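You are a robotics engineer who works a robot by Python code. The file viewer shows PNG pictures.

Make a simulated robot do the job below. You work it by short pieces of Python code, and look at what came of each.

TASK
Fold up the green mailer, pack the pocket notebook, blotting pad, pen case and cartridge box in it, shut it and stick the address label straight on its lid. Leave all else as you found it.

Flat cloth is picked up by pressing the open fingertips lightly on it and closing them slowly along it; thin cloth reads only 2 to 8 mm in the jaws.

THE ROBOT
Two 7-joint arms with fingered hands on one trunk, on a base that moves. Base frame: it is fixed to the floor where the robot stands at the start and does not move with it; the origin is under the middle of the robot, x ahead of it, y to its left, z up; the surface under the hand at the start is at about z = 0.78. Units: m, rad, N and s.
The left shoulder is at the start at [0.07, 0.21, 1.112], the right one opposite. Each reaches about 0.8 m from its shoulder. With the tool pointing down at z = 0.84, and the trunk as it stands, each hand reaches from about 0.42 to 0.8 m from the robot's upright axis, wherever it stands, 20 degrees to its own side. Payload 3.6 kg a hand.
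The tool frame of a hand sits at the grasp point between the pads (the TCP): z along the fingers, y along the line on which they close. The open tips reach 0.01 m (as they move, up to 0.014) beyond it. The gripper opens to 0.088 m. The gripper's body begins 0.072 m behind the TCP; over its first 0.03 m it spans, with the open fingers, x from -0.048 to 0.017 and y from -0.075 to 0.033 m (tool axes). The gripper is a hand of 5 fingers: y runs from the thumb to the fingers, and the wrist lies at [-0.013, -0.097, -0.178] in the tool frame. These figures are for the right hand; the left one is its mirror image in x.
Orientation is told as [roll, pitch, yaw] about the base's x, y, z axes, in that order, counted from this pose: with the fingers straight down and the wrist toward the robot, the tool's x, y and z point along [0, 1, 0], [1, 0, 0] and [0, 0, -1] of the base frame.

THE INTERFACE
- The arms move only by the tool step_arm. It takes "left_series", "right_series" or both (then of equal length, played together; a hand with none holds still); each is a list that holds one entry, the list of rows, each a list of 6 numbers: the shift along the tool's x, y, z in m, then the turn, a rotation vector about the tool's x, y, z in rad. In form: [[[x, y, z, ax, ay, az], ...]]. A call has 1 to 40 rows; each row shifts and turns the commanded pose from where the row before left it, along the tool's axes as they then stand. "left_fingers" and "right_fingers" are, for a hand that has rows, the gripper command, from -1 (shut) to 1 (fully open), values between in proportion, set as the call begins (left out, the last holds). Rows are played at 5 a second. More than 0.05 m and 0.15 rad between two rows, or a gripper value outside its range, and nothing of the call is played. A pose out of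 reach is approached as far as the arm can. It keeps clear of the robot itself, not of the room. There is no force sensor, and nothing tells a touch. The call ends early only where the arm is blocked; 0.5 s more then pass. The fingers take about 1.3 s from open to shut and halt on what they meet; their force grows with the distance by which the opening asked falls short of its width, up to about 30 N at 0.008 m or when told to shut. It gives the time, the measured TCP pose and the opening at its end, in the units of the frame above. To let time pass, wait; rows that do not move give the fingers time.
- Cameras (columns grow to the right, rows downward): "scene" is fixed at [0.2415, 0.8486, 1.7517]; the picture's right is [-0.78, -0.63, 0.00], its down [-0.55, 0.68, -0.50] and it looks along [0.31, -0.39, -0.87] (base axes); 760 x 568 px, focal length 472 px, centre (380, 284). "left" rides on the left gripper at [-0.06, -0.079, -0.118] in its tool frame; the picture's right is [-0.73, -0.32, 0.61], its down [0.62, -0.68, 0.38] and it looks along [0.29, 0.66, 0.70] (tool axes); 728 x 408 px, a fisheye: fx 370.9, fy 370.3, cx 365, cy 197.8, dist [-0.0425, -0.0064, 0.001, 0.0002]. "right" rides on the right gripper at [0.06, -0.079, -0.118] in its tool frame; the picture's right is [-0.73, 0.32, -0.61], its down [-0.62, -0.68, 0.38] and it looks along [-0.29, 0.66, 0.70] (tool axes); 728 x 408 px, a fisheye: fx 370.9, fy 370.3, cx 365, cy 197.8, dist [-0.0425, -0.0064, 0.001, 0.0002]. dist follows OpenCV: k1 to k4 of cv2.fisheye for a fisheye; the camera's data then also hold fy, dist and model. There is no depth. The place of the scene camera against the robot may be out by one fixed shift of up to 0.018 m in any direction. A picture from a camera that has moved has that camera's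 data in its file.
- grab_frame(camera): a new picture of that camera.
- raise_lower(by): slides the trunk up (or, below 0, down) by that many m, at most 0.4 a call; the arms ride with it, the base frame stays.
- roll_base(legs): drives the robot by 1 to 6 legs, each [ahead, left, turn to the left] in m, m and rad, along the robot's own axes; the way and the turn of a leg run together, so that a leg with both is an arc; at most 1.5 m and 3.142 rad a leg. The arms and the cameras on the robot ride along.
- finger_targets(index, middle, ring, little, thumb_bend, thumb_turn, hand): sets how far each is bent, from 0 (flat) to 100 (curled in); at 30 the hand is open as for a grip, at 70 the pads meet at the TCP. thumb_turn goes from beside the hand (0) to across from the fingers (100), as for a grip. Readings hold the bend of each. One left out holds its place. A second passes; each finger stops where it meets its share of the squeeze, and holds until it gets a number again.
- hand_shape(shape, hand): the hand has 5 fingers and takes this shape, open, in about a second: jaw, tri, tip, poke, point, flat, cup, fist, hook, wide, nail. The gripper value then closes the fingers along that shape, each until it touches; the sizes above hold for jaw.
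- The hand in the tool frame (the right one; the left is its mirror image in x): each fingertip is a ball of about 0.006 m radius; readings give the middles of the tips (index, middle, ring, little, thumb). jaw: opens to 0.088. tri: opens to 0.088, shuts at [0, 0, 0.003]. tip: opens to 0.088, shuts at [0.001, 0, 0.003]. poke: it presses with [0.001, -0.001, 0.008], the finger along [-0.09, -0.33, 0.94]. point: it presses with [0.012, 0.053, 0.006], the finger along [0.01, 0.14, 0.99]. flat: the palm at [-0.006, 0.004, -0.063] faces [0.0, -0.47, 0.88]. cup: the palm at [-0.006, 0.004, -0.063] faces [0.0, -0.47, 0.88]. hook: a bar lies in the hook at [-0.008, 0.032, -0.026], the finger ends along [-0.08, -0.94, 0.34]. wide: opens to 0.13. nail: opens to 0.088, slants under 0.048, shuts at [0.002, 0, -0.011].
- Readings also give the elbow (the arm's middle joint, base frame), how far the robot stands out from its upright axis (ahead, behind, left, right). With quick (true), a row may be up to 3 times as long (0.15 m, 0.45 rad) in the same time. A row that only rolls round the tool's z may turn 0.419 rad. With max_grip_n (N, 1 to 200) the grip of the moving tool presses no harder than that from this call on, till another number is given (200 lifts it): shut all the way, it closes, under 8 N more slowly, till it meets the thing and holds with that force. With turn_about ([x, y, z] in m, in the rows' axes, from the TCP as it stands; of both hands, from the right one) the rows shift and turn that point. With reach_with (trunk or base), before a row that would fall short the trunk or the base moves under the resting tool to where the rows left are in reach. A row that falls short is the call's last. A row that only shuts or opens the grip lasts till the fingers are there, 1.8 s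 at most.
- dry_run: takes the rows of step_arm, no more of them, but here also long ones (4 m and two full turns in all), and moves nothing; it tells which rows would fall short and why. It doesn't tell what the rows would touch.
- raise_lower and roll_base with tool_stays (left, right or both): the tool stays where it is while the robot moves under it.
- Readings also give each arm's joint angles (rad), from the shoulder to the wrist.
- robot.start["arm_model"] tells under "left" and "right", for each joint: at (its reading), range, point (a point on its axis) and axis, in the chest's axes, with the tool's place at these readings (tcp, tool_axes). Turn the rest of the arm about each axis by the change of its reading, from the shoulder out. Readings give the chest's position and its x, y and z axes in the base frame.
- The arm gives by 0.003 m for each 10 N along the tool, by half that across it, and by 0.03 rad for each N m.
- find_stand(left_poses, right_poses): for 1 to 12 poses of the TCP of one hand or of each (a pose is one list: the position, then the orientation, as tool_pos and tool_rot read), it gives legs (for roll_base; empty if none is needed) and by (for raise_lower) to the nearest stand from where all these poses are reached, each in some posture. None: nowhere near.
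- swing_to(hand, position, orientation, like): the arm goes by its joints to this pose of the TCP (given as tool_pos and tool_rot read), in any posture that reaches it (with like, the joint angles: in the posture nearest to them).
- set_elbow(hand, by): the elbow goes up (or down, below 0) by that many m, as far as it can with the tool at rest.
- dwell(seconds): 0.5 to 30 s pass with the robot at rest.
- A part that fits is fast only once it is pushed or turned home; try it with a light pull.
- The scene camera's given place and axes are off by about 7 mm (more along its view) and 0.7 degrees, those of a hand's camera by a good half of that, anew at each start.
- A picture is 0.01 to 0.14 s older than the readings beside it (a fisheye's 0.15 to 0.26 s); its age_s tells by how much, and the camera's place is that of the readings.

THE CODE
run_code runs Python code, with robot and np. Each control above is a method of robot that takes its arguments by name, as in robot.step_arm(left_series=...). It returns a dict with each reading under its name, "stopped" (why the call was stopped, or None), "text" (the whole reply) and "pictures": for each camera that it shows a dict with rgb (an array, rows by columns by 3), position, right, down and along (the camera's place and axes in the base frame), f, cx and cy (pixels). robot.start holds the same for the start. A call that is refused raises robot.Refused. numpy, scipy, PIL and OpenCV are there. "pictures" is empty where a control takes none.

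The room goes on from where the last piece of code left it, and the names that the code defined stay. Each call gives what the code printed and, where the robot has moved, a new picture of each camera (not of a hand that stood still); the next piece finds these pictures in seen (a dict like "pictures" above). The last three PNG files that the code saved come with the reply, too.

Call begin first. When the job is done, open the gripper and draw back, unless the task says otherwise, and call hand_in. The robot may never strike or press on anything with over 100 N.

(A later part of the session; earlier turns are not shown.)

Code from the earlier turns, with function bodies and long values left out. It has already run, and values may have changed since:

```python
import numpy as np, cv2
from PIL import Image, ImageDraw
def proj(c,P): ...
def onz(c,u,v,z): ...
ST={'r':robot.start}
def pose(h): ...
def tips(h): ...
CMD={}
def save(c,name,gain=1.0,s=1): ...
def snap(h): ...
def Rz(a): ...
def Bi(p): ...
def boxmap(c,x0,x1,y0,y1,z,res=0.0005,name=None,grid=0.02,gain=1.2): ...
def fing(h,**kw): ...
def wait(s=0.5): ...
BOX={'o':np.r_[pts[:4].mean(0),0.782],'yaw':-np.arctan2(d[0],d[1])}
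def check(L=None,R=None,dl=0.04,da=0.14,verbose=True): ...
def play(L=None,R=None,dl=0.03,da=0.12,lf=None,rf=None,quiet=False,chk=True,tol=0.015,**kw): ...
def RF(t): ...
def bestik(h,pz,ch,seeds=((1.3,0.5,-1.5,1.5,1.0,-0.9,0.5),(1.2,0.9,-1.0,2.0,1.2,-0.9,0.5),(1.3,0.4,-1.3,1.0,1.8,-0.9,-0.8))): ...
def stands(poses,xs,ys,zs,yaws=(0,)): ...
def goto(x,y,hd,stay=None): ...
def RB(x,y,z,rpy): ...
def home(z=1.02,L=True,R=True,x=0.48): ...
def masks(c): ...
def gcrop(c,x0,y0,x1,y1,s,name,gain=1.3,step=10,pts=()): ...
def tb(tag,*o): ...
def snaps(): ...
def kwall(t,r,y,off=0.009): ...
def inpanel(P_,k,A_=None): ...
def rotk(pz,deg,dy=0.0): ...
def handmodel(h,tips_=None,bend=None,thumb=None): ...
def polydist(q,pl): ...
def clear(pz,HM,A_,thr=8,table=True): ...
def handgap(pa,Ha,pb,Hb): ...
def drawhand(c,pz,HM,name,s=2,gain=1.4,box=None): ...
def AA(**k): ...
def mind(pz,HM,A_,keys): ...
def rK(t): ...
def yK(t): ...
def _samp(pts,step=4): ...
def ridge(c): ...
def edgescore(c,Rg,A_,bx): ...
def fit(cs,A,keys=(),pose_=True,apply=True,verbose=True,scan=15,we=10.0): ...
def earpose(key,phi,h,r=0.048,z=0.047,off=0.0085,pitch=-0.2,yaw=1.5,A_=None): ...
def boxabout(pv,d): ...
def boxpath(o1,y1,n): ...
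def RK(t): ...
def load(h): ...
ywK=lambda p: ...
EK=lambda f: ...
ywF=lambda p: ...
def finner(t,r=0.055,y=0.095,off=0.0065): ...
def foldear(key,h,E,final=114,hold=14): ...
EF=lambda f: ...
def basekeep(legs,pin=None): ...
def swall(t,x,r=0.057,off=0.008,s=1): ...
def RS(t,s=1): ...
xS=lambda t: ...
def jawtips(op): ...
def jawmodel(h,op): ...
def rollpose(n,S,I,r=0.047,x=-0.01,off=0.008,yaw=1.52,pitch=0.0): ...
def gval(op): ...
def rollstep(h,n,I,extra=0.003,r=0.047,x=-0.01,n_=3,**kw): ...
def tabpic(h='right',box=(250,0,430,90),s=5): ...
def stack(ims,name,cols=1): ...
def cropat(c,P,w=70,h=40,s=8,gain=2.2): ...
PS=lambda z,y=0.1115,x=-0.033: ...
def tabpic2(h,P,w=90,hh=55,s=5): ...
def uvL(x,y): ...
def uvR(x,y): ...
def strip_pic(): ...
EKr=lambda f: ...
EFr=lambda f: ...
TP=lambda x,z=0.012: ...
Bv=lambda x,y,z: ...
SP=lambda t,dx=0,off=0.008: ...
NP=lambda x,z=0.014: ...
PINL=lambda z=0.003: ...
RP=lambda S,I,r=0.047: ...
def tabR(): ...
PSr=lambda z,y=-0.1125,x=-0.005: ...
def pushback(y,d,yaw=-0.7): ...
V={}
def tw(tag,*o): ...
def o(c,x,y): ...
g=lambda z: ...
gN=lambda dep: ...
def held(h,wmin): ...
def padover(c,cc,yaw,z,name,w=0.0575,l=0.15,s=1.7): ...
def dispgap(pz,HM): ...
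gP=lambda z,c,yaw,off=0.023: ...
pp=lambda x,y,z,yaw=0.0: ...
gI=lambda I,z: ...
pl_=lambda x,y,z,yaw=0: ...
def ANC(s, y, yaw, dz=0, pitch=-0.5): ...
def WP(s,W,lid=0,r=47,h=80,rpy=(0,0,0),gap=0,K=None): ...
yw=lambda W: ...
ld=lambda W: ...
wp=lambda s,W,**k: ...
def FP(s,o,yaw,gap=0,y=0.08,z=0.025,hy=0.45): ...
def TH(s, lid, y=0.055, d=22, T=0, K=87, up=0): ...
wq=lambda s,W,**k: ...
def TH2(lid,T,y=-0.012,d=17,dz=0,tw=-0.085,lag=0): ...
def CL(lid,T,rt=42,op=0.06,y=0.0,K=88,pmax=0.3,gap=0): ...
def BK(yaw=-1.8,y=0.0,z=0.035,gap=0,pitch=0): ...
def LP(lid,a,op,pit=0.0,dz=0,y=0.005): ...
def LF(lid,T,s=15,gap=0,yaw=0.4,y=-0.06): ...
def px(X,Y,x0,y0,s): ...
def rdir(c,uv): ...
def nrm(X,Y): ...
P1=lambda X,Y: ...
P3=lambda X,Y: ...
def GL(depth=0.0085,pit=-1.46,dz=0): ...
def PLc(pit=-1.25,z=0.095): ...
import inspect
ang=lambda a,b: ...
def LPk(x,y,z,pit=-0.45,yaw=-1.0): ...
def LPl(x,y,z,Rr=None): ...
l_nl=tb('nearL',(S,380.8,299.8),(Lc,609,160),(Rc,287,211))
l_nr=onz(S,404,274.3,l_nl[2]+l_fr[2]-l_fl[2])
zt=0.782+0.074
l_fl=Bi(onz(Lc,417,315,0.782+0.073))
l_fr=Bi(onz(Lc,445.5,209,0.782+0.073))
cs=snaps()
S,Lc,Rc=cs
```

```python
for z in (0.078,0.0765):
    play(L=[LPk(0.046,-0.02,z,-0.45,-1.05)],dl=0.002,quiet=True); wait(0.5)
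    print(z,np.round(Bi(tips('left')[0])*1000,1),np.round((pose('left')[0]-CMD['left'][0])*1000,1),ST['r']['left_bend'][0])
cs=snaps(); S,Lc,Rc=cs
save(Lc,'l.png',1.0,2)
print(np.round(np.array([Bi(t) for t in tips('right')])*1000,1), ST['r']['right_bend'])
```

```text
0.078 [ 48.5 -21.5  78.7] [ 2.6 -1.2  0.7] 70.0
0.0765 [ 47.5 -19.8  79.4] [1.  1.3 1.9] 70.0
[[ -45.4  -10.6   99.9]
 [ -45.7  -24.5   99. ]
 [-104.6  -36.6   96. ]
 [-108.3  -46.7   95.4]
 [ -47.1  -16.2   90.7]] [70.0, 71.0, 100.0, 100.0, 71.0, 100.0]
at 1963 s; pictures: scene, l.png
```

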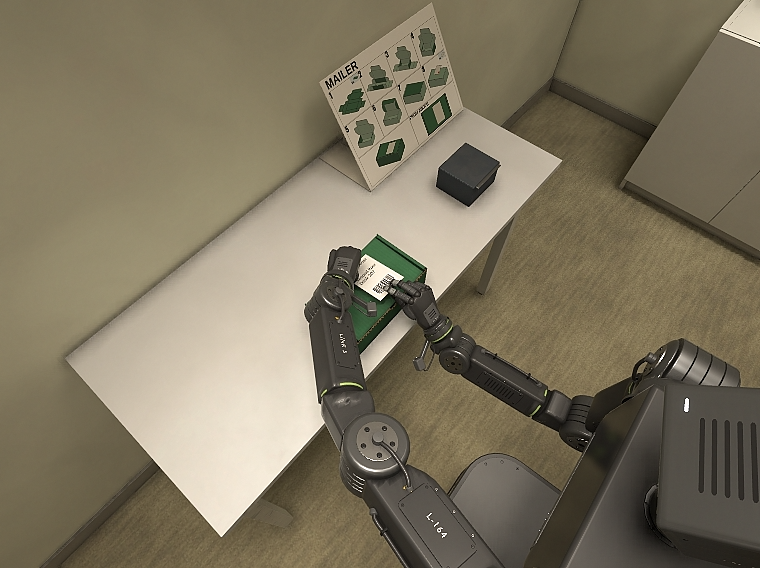

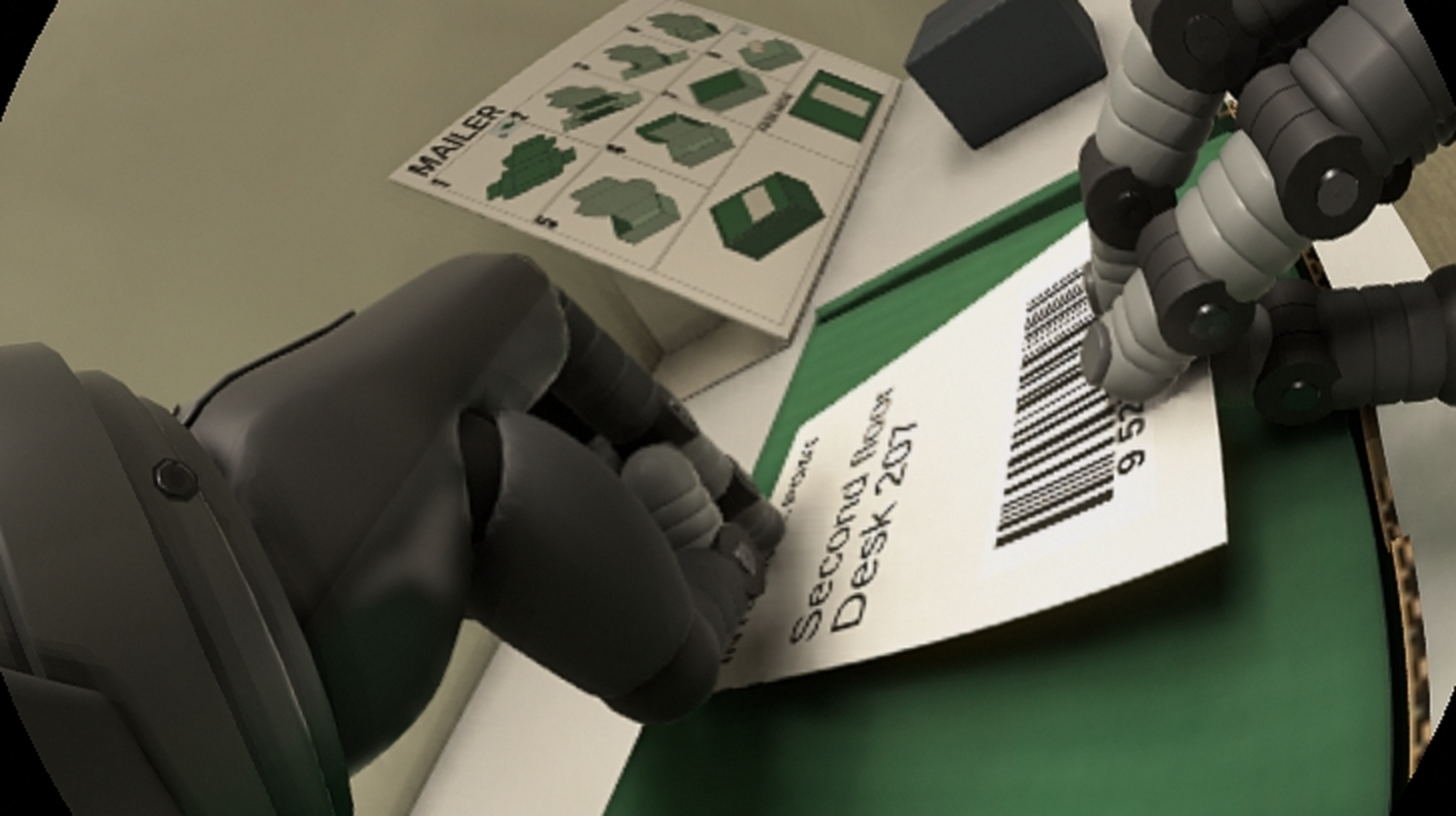

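```python
fing('right',index=52,middle=52)
wait(0.5)
print(np.round(np.array([Bi(t) for t in tips('right')])*1000,1), ST['r']['right_bend'])
cs=snaps(); S,Lc,Rc=cs
save(Lc,'l.png',1.0,2)
```

```text
[[ -42.8   -8.5  111.6]
 [ -44.   -25.1  111. ]
 [-103.9  -37.1   95.4]
 [-107.7  -46.7   94.3]
 [ -47.2  -16.8   88.6]] [60.0, 61.0, 100.0, 100.0, 72.0, 100.0]
at 1965 s; pictures: scene, right, l.png
```

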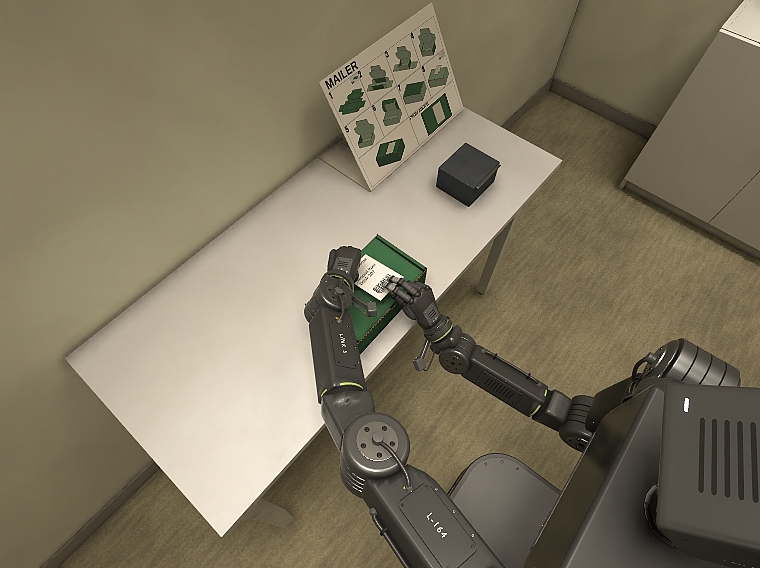

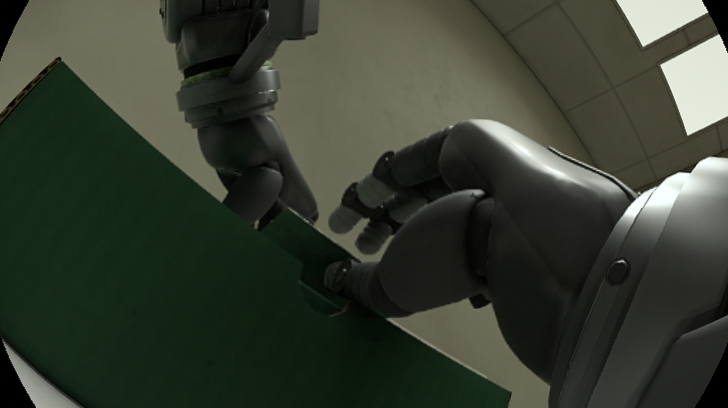

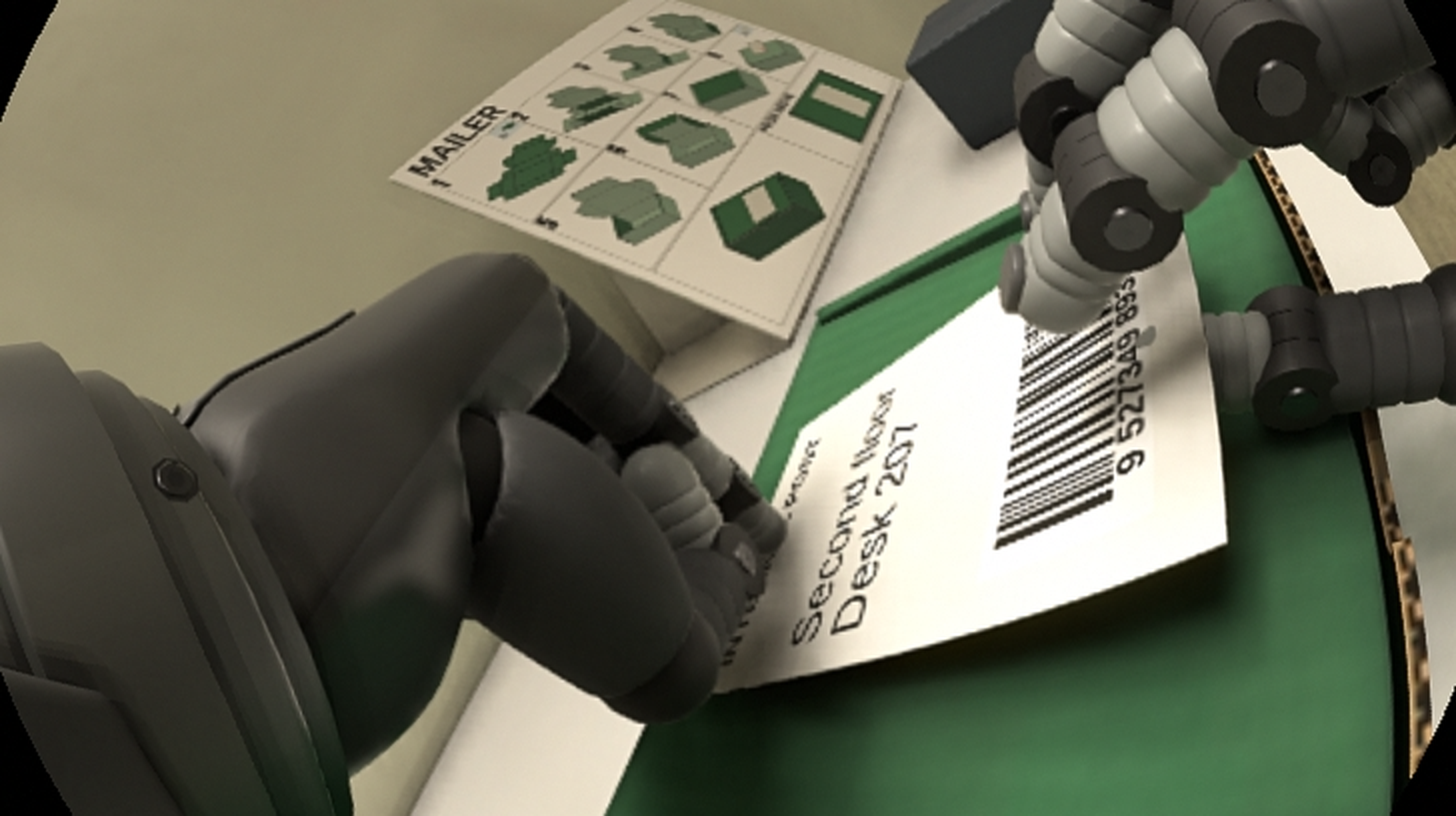

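```python
pR,RR_=CMD['right']
play(R=[(pR+Bv(-0.022,0,0.0),RR_)],dl=0.003)
cs=snaps(); S,Lc,Rc=cs
save(Lc,'l.png',1.0,2); gcrop(S,295,225,440,365,7,'s.png',1.3)
print(np.round(Bi(tips('left')[0])*1000,1),np.round((pose('left')[0]-CMD['left'][0])*1000,1))
```

```text
right pos [0.5076 0.456  0.8768] rpy [ 0.396 -1.47  -0.436] err [-0.3  0.7 -0.8] mm [-0.002  0.002  0.001] w 0.0175 q [-0.08 -0.02 -0.13  1.79  0.38  0.45 -0.43]
[ 43.9 -18.2  78. ] [-0.1 -0.1  0.9]
at 1968 s; pictures: scene, right, l.png, s.png
```

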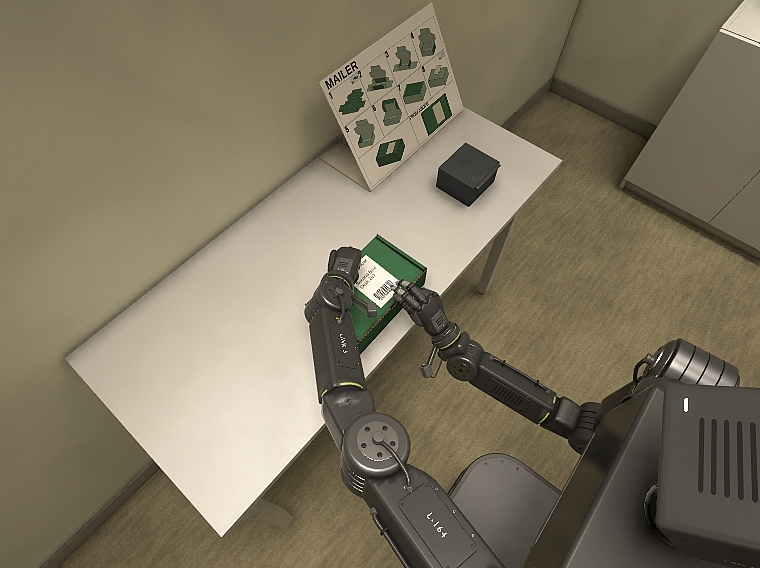

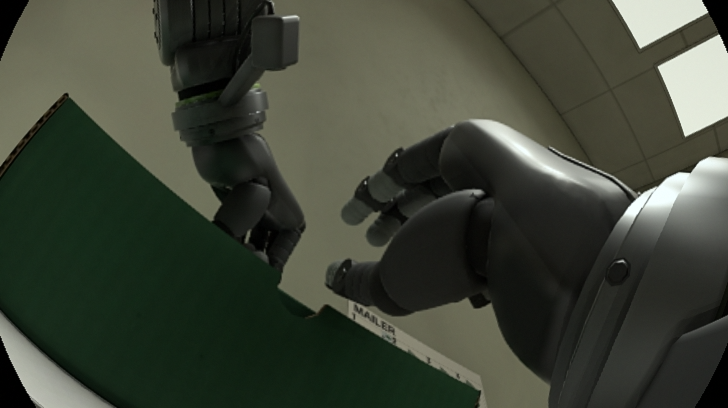

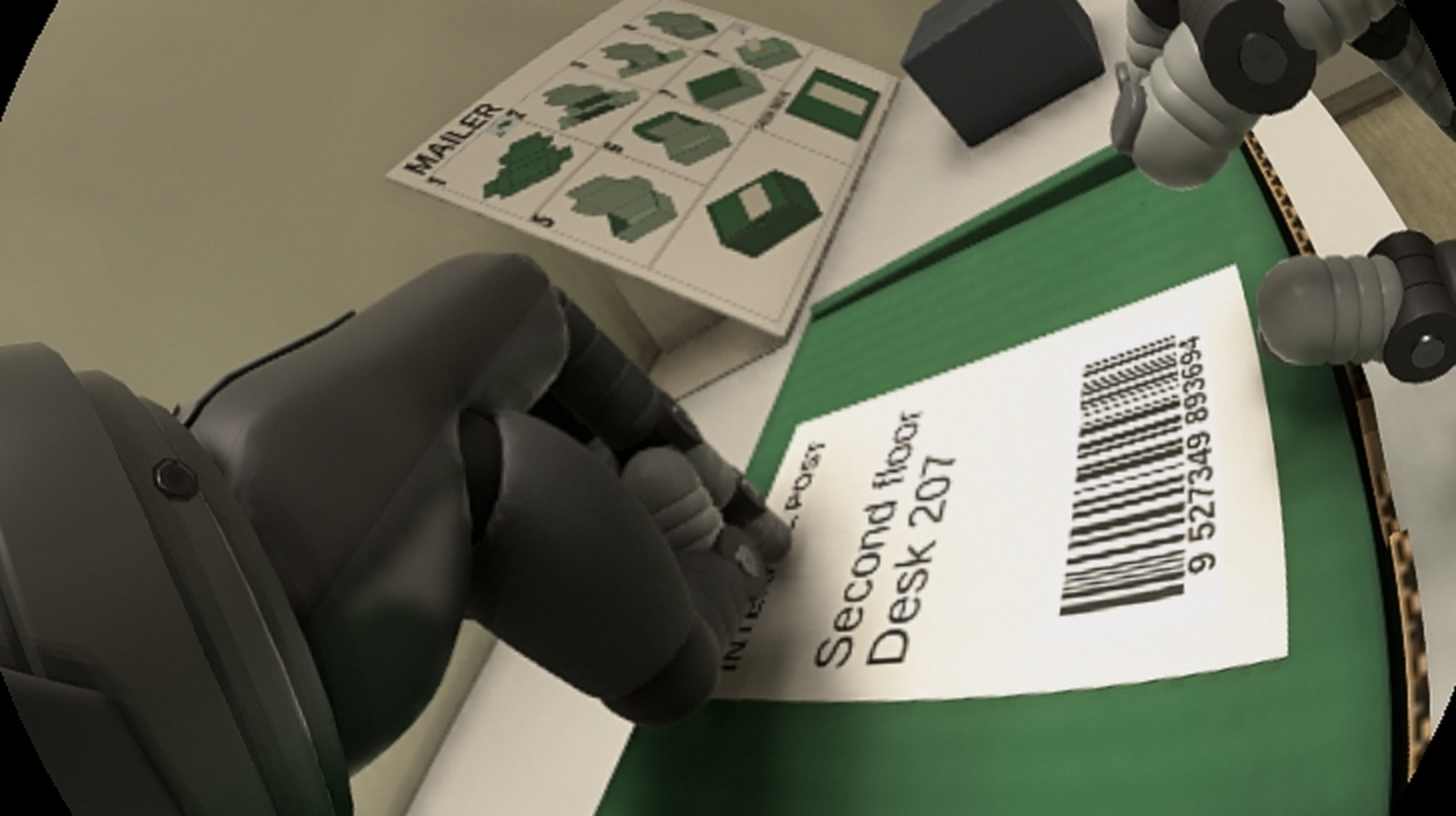

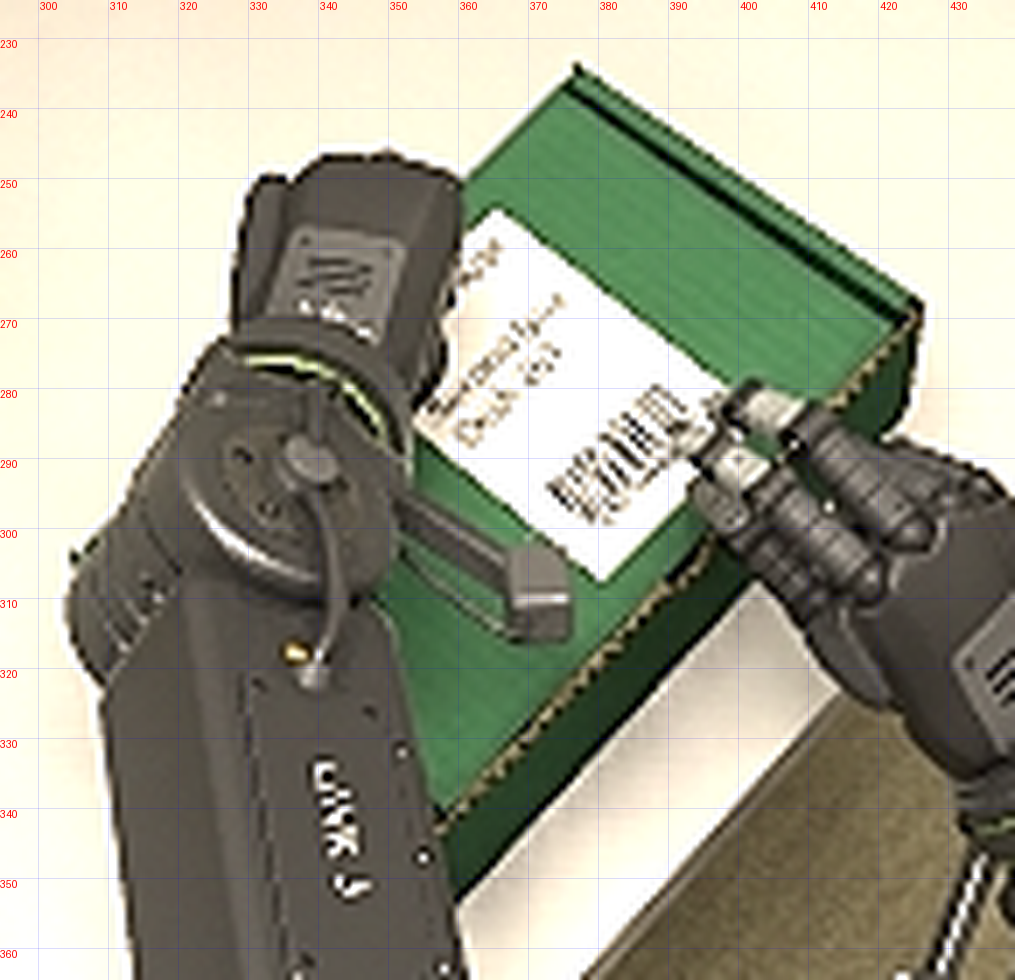

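```python
pR,RR_=CMD['right']
play(R=[(pR+Bv(-0.03,0,0.015),RR_),(pR+Bv(-0.05,-0.07,0.07),RR_)],dl=0.015)
play(L=[LPk(0.046,-0.02,0.10,-0.45,-1.05),LPk(0.03,0.08,0.17,-0.3,-1.1)],dl=0.012)
cs=snaps(); S,Lc,Rc=cs
save(Lc,'l.png',1.0,2)
boxmap(S,-0.09,0.09,-0.135,0.135,0.073,res=0.0003,name='m1.png')
boxmap(Lc,-0.09,0.09,-0.135,0.135,0.073,res=0.0003,name='m2.png',gain=1.0)
```

```text
right pos [0.4571 0.3864 0.947 ] rpy [ 0.396 -1.469 -0.434] err [ 1.  -0.2 -0.6] mm [-0.001  0.003  0.003] w 0.0176 q [-0.22  0.07  0.04  2.17  0.46  0.19 -0.37]
left pos [0.6125 0.5489 0.9545] rpy [ 0.005 -0.3   -1.129] err [ 0.4 -2.  -0.7] mm [ 0.002 -0.004 -0.002] w 0.0 q [ 1.76  0.18 -1.95  0.99 -0.61  0.58  2.36]
at 1974 s; pictures: scene, right, left, l.png, m1.png, m2.png
```

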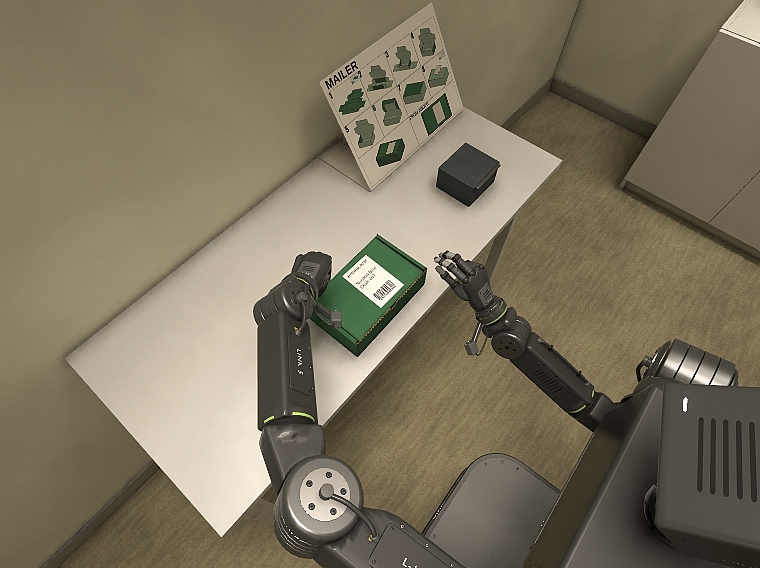

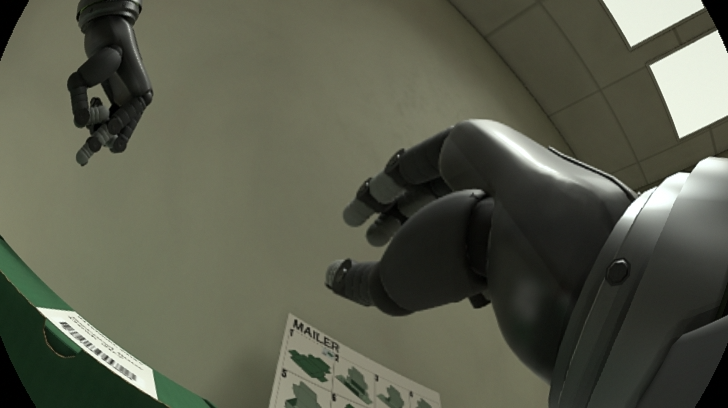

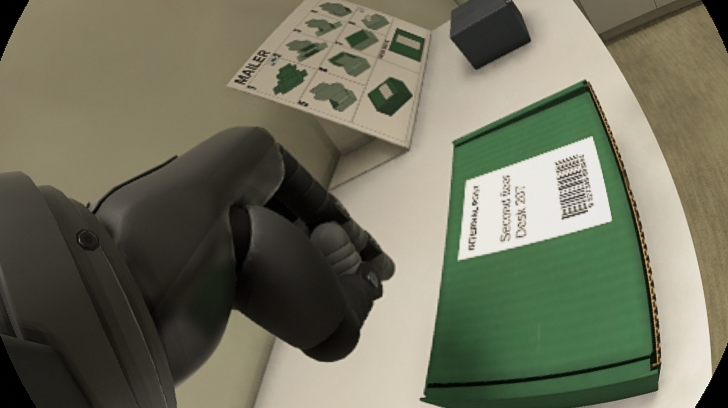

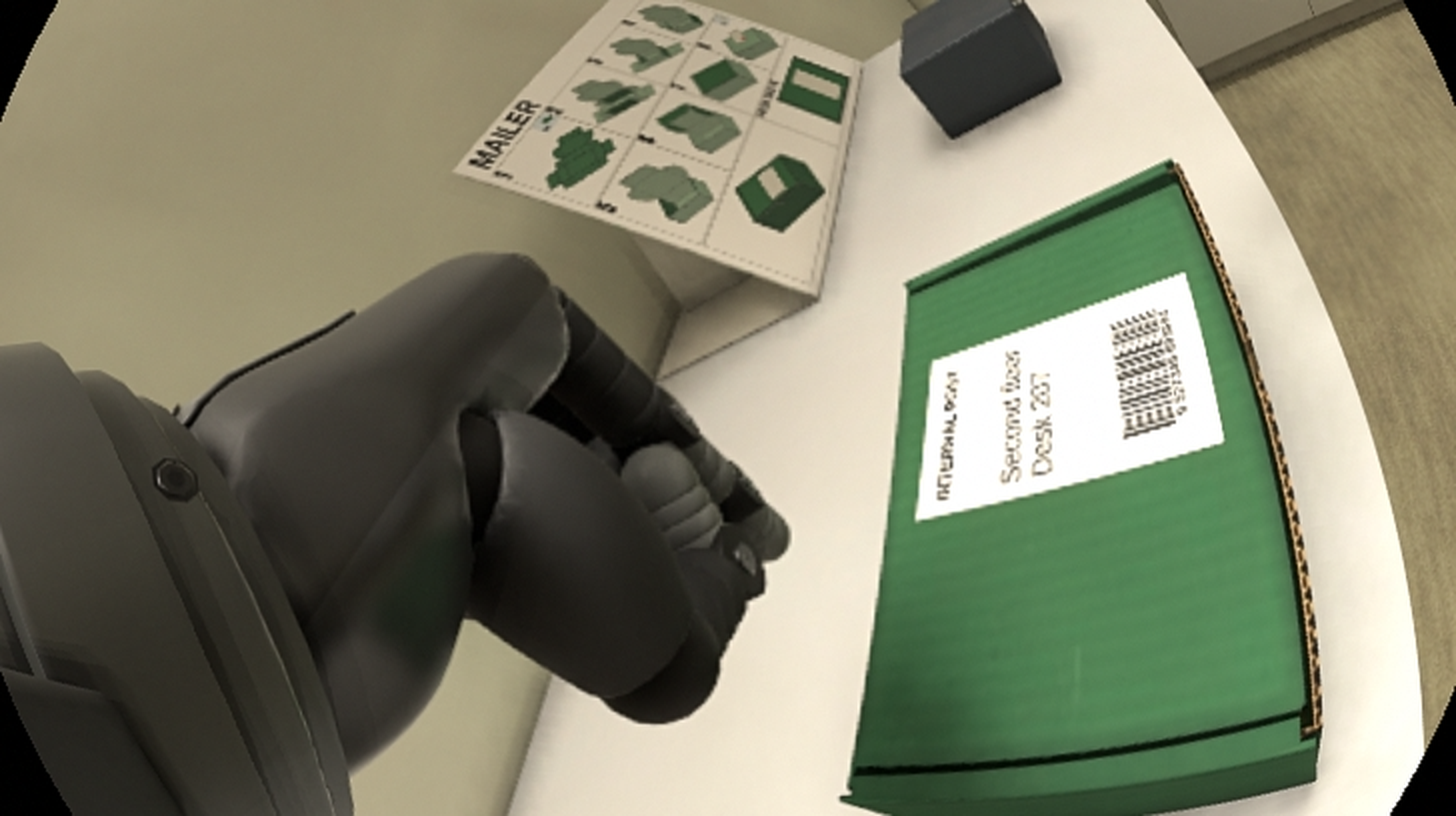

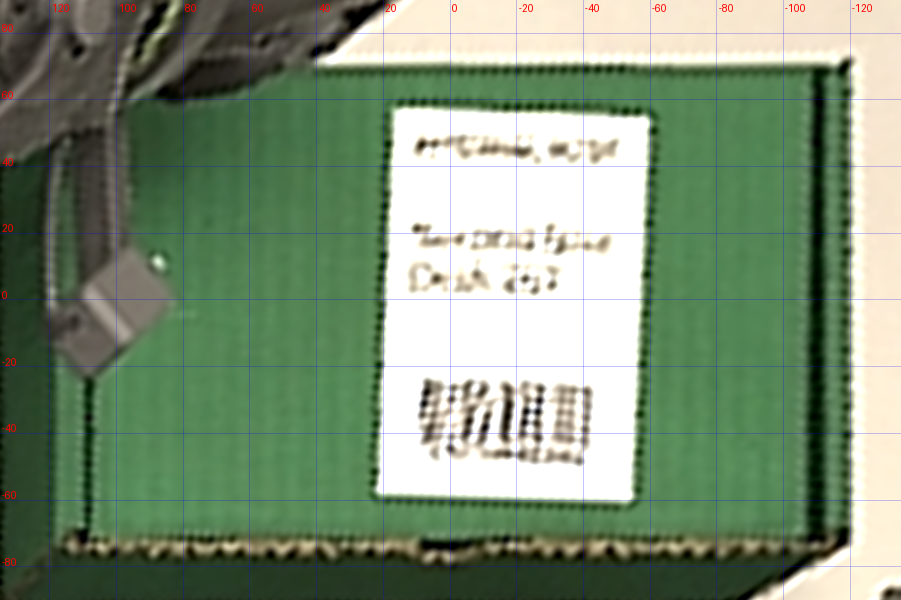

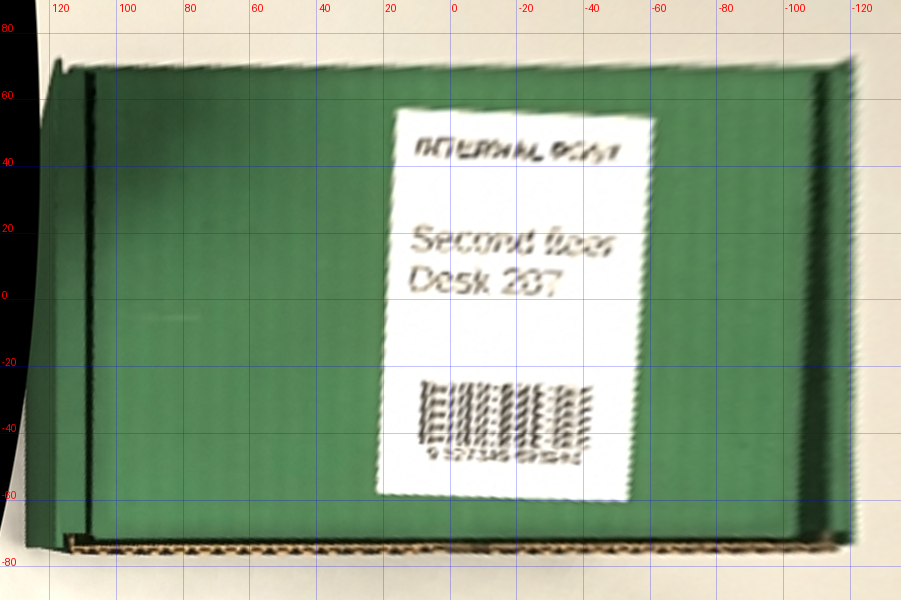

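```python
def labang(c,z=0.073,name=None):
    xs=np.arange(-0.075,0.075,0.00025); ys=np.arange(-0.10,0.06,0.00025)
    X,Y=np.meshgrid(xs,ys,indexing='ij')
    P=BOX['o']+np.stack([X,Y,np.full_like(X,z)],-1).reshape(-1,3)@Rz(BOX['yaw']).T
    try: U=np.asarray(proj(c,P)).reshape(X.shape+(2,))
    except Exception: U=np.array([proj(c,p) for p in P]).reshape(X.shape+(2,))
    im=cv2.remap(np.asarray(c['rgb']),U[...,0].astype(np.float32),U[...,1].astype(np.float32),cv2.INTER_LINEAR)
    m=(im[...,0]>150).astype(np.uint8); m[(X>0.066)|(X<-0.066)]=0
    cn,_=cv2.findContours(m,cv2.RETR_EXTERNAL,cv2.CHAIN_APPROX_NONE); k=max(cn,key=cv2.contourArea)
    (cy,cx),(w,h),a=cv2.minAreaRect(k)
    a=(a+45)%90-45
    return np.round([xs[0]*1000+cx*0.25,ys[0]*1000+cy*0.25,max(w,h)*0.25,min(w,h)*0.25,-a],2)
import cv2
print(labang(S),labang(Lc))
V['lab2']=cs
play(L=[LPk(-0.042,-0.015,0.12,-0.4,-1.05),LPk(-0.042,-0.015,0.088,-0.4,-1.05)],dl=0.012)
wait(0.5)
p,R=pose('left'); print(np.round(R.T@(tips('left')[0]-p)*1000,1))
for z in (0.083,0.081,0.0795):
    play(L=[LPk(-0.042,-0.015,z,-0.4,-1.05)],dl=0.002,quiet=True); wait(0.5)
    print(z,np.round(Bi(tips('left')[0])*1000,1),np.round((pose('left')[0]-CMD['left'][0])*1000,1),ST['r']['left_bend'][0])
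cs=snaps(); S,Lc,Rc=cs
save(Lc,'l.png',1.0,2); save(Rc,'r.png',1.5,2)
```

```text
[ -1.44 -18.78 117.01  77.15  -2.56] [ -1.4  -19.36 117.65  77.89  -3.03]
left pos [0.5379 0.4577 0.8717] rpy [-0.002 -0.397 -1.072] err [ 0.5 -0.4 -1.4] mm [0.002 0.003 0.003] w 0.0 q [ 1.78  0.04 -2.22  1.31 -0.6  -0.01  2.59]
[-1.4 -0.6  2.4]
0.083 [-41.3 -14.9  83.5] [ 0.9 -1.1 -0.2] 71.0
0.081 [-41.4 -14.   80.4] [ 0.8 -0.2 -1.3] 71.0
0.0795 [-41.2 -13.7  80.1] [ 1.1  0.1 -0.1] 71.0
at 1982 s; pictures: scene, left, l.png, r.png
```

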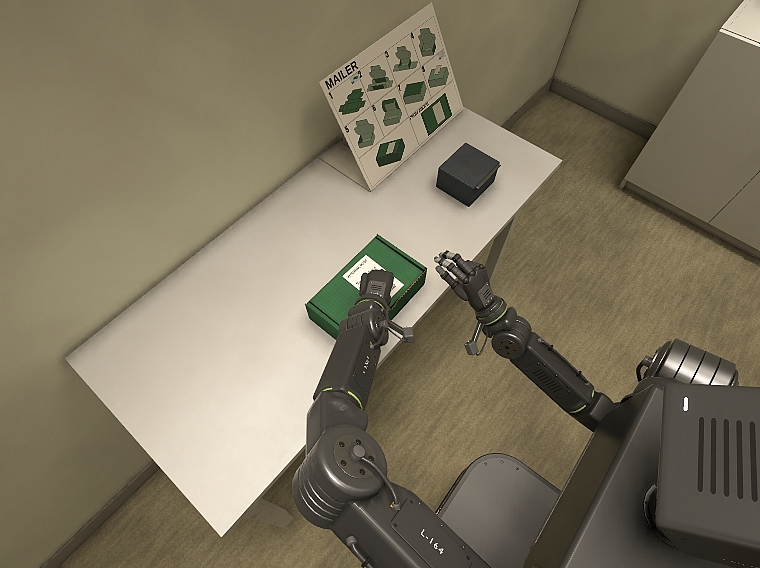

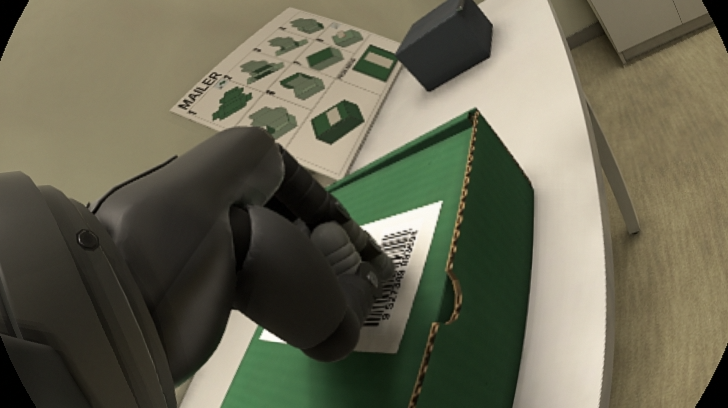

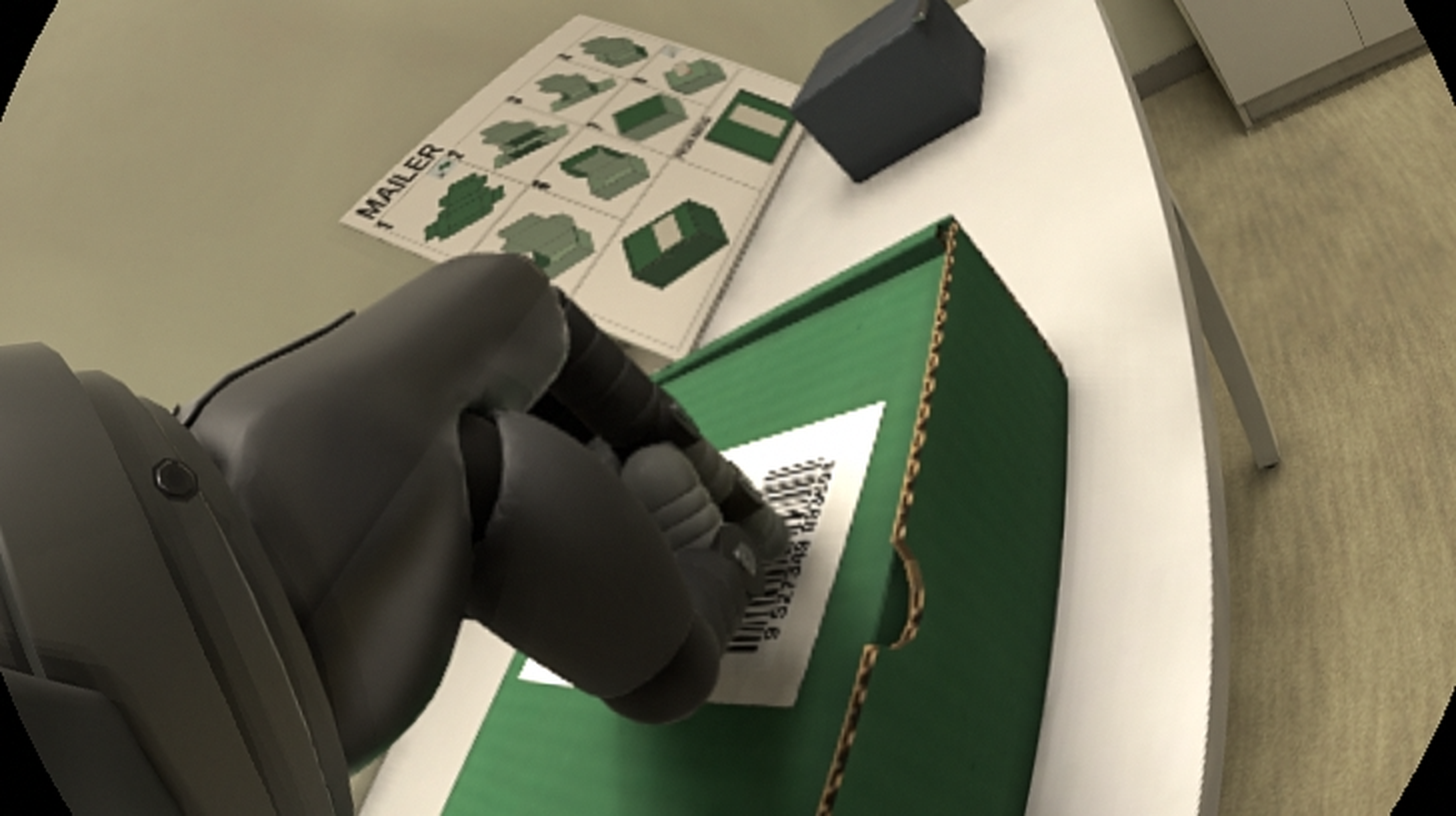

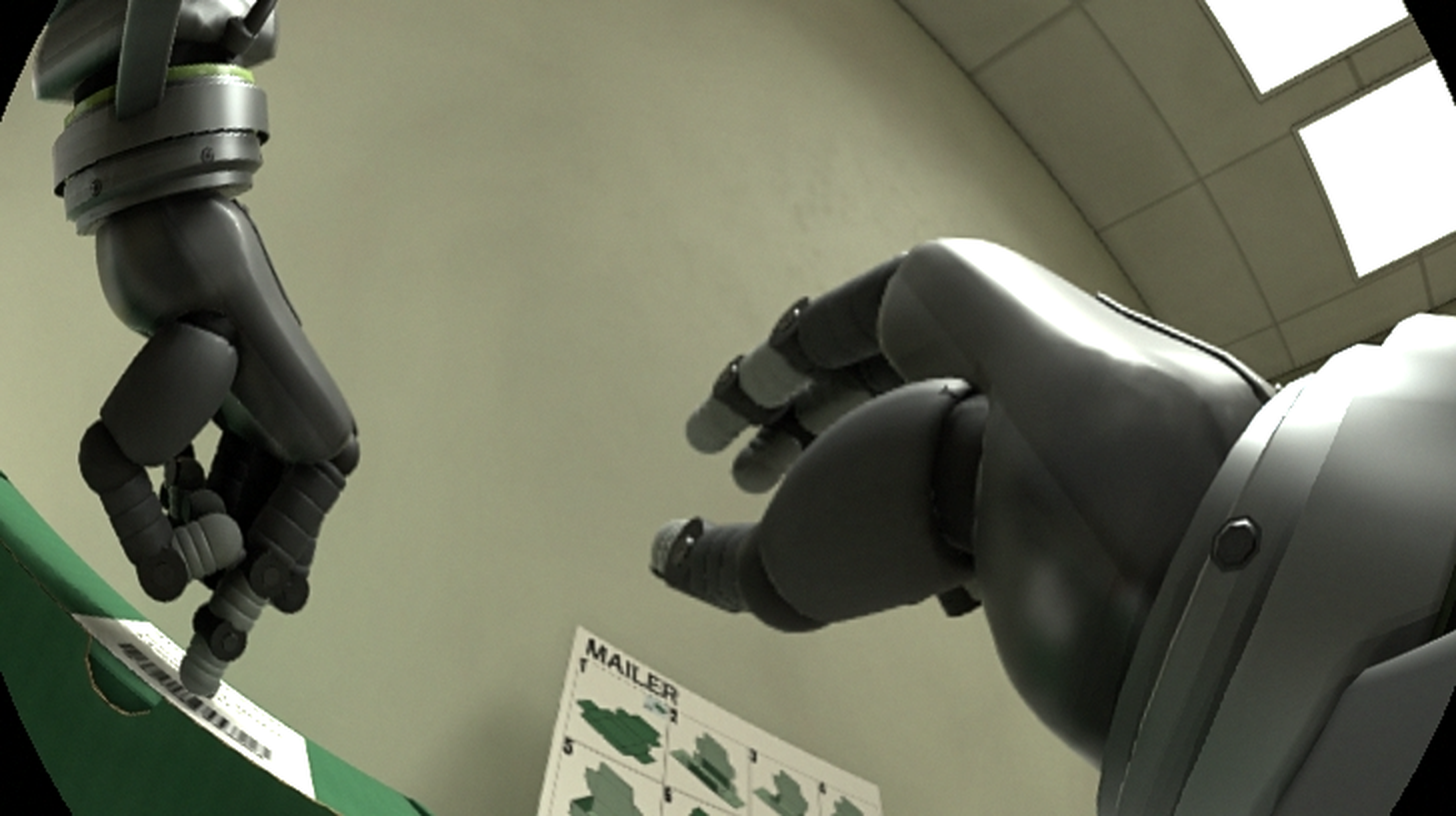

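```python
ims=[np.asarray(Rc['rgb'])[290:400,30:170]]
for z in (0.078,0.0768):
    play(L=[LPk(-0.042,-0.015,z,-0.4,-1.05)],dl=0.002,quiet=True); wait(0.5)
    print(z,np.round(Bi(tips('left')[0])*1000,1),np.round((pose('left')[0]-CMD['left'][0])*1000,1),ST['r']['left_bend'][0])
    ims.append(np.asarray(snap('right')['rgb'])[290:400,30:170])
def strip(ims,name,s=3.5,g=1.8):
    M=np.hstack(ims).astype(float)
    Image.fromarray(np.clip(M*g,0,255).astype(np.uint8)).resize((int(M.shape[1]*s),int(M.shape[0]*s)),Image.LANCZOS).save(name)
strip(ims,'m.png')
```

```text
0.078 [-41.9 -14.8  79.3] [ 0.3 -1.   0.6] 71.0
0.0768 [-40.3 -15.   77.4] [ 1.9 -1.2 -0.1] 71.0
at 1984 s; pictures: scene, m.png
```

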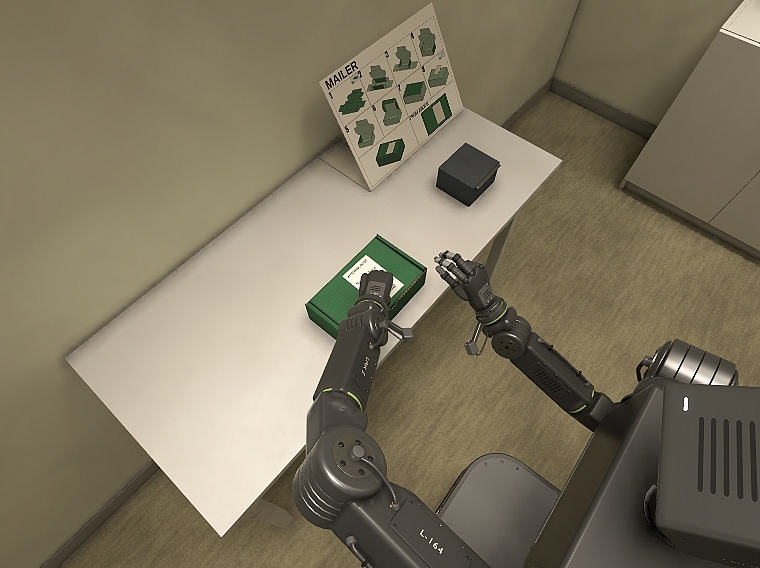

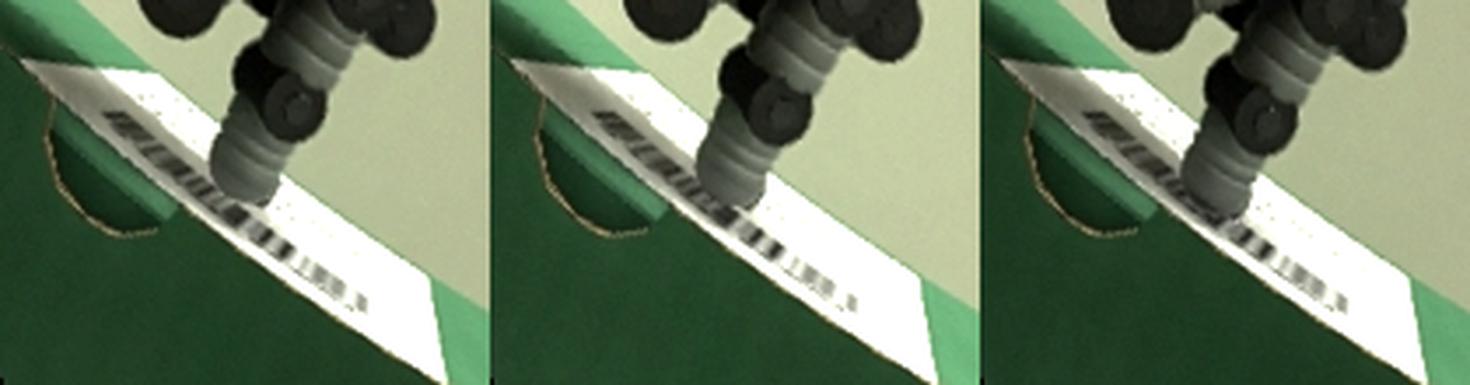

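```python
ims=[]
for z in (0.0756,0.0745):
    play(L=[LPk(-0.042,-0.015,z,-0.4,-1.05)],dl=0.002,quiet=True); wait(0.5)
    print(z,np.round(Bi(tips('left')[0])*1000,1),np.round((pose('left')[0]-CMD['left'][0])*1000,1),ST['r']['left_bend'][0])
    ims.append(np.asarray(snap('right')['rgb'])[290:400,30:170])
strip(ims,'m.png',5)
```

```text
0.0756 [-42.7 -14.5  76.5] [-0.5 -0.7  0.2] 71.0
0.0745 [-39.5 -17.2  76.5] [0.8 0.2 0.6] 69.0
at 1986 s; pictures: scene, m.png
```

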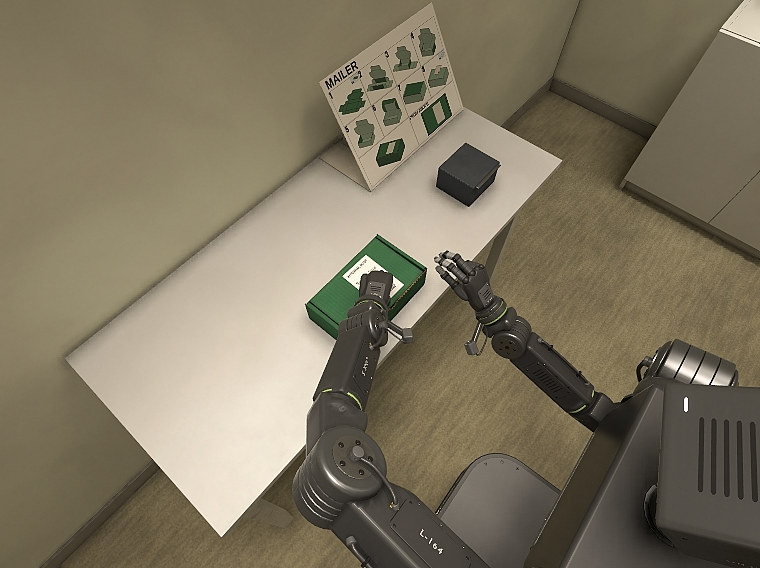

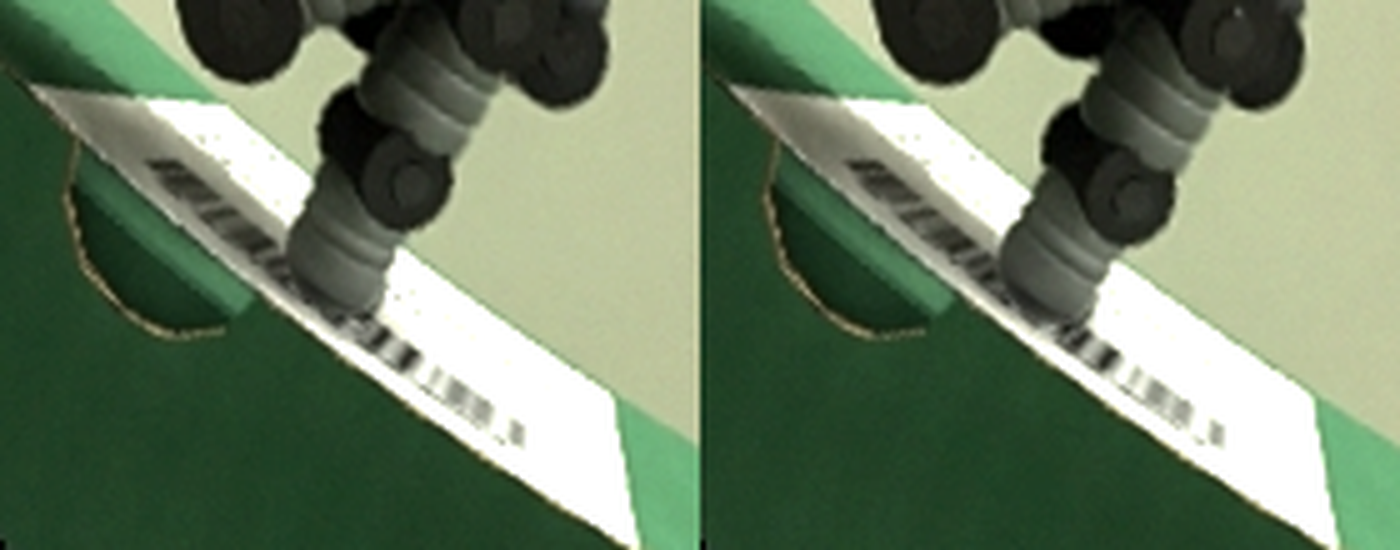

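```python
ims=ims[-1:]
for y in (-0.0175,-0.020):
    play(L=[LPk(-0.042,y,0.0745,-0.4,-1.05)],dl=0.0015,quiet=True); wait(0.5)
    print(y,np.round(Bi(tips('left')[0])*1000,1),np.round((pose('left')[0]-CMD['left'][0])*1000,1),ST['r']['left_bend'][0])
    ims.append(np.asarray(snap('right')['rgb'])[290:400,30:170])
strip(ims,'m.png',3.5)
```

```text
-0.0175 [-41.2 -18.7  76.6] [ 0.3 -1.   0.9] 71.0
-0.02 [-42.9 -19.   76.3] [ 0.8 -0.4  0.3] 71.0
at 1989 s; pictures: scene, left, m.png
```

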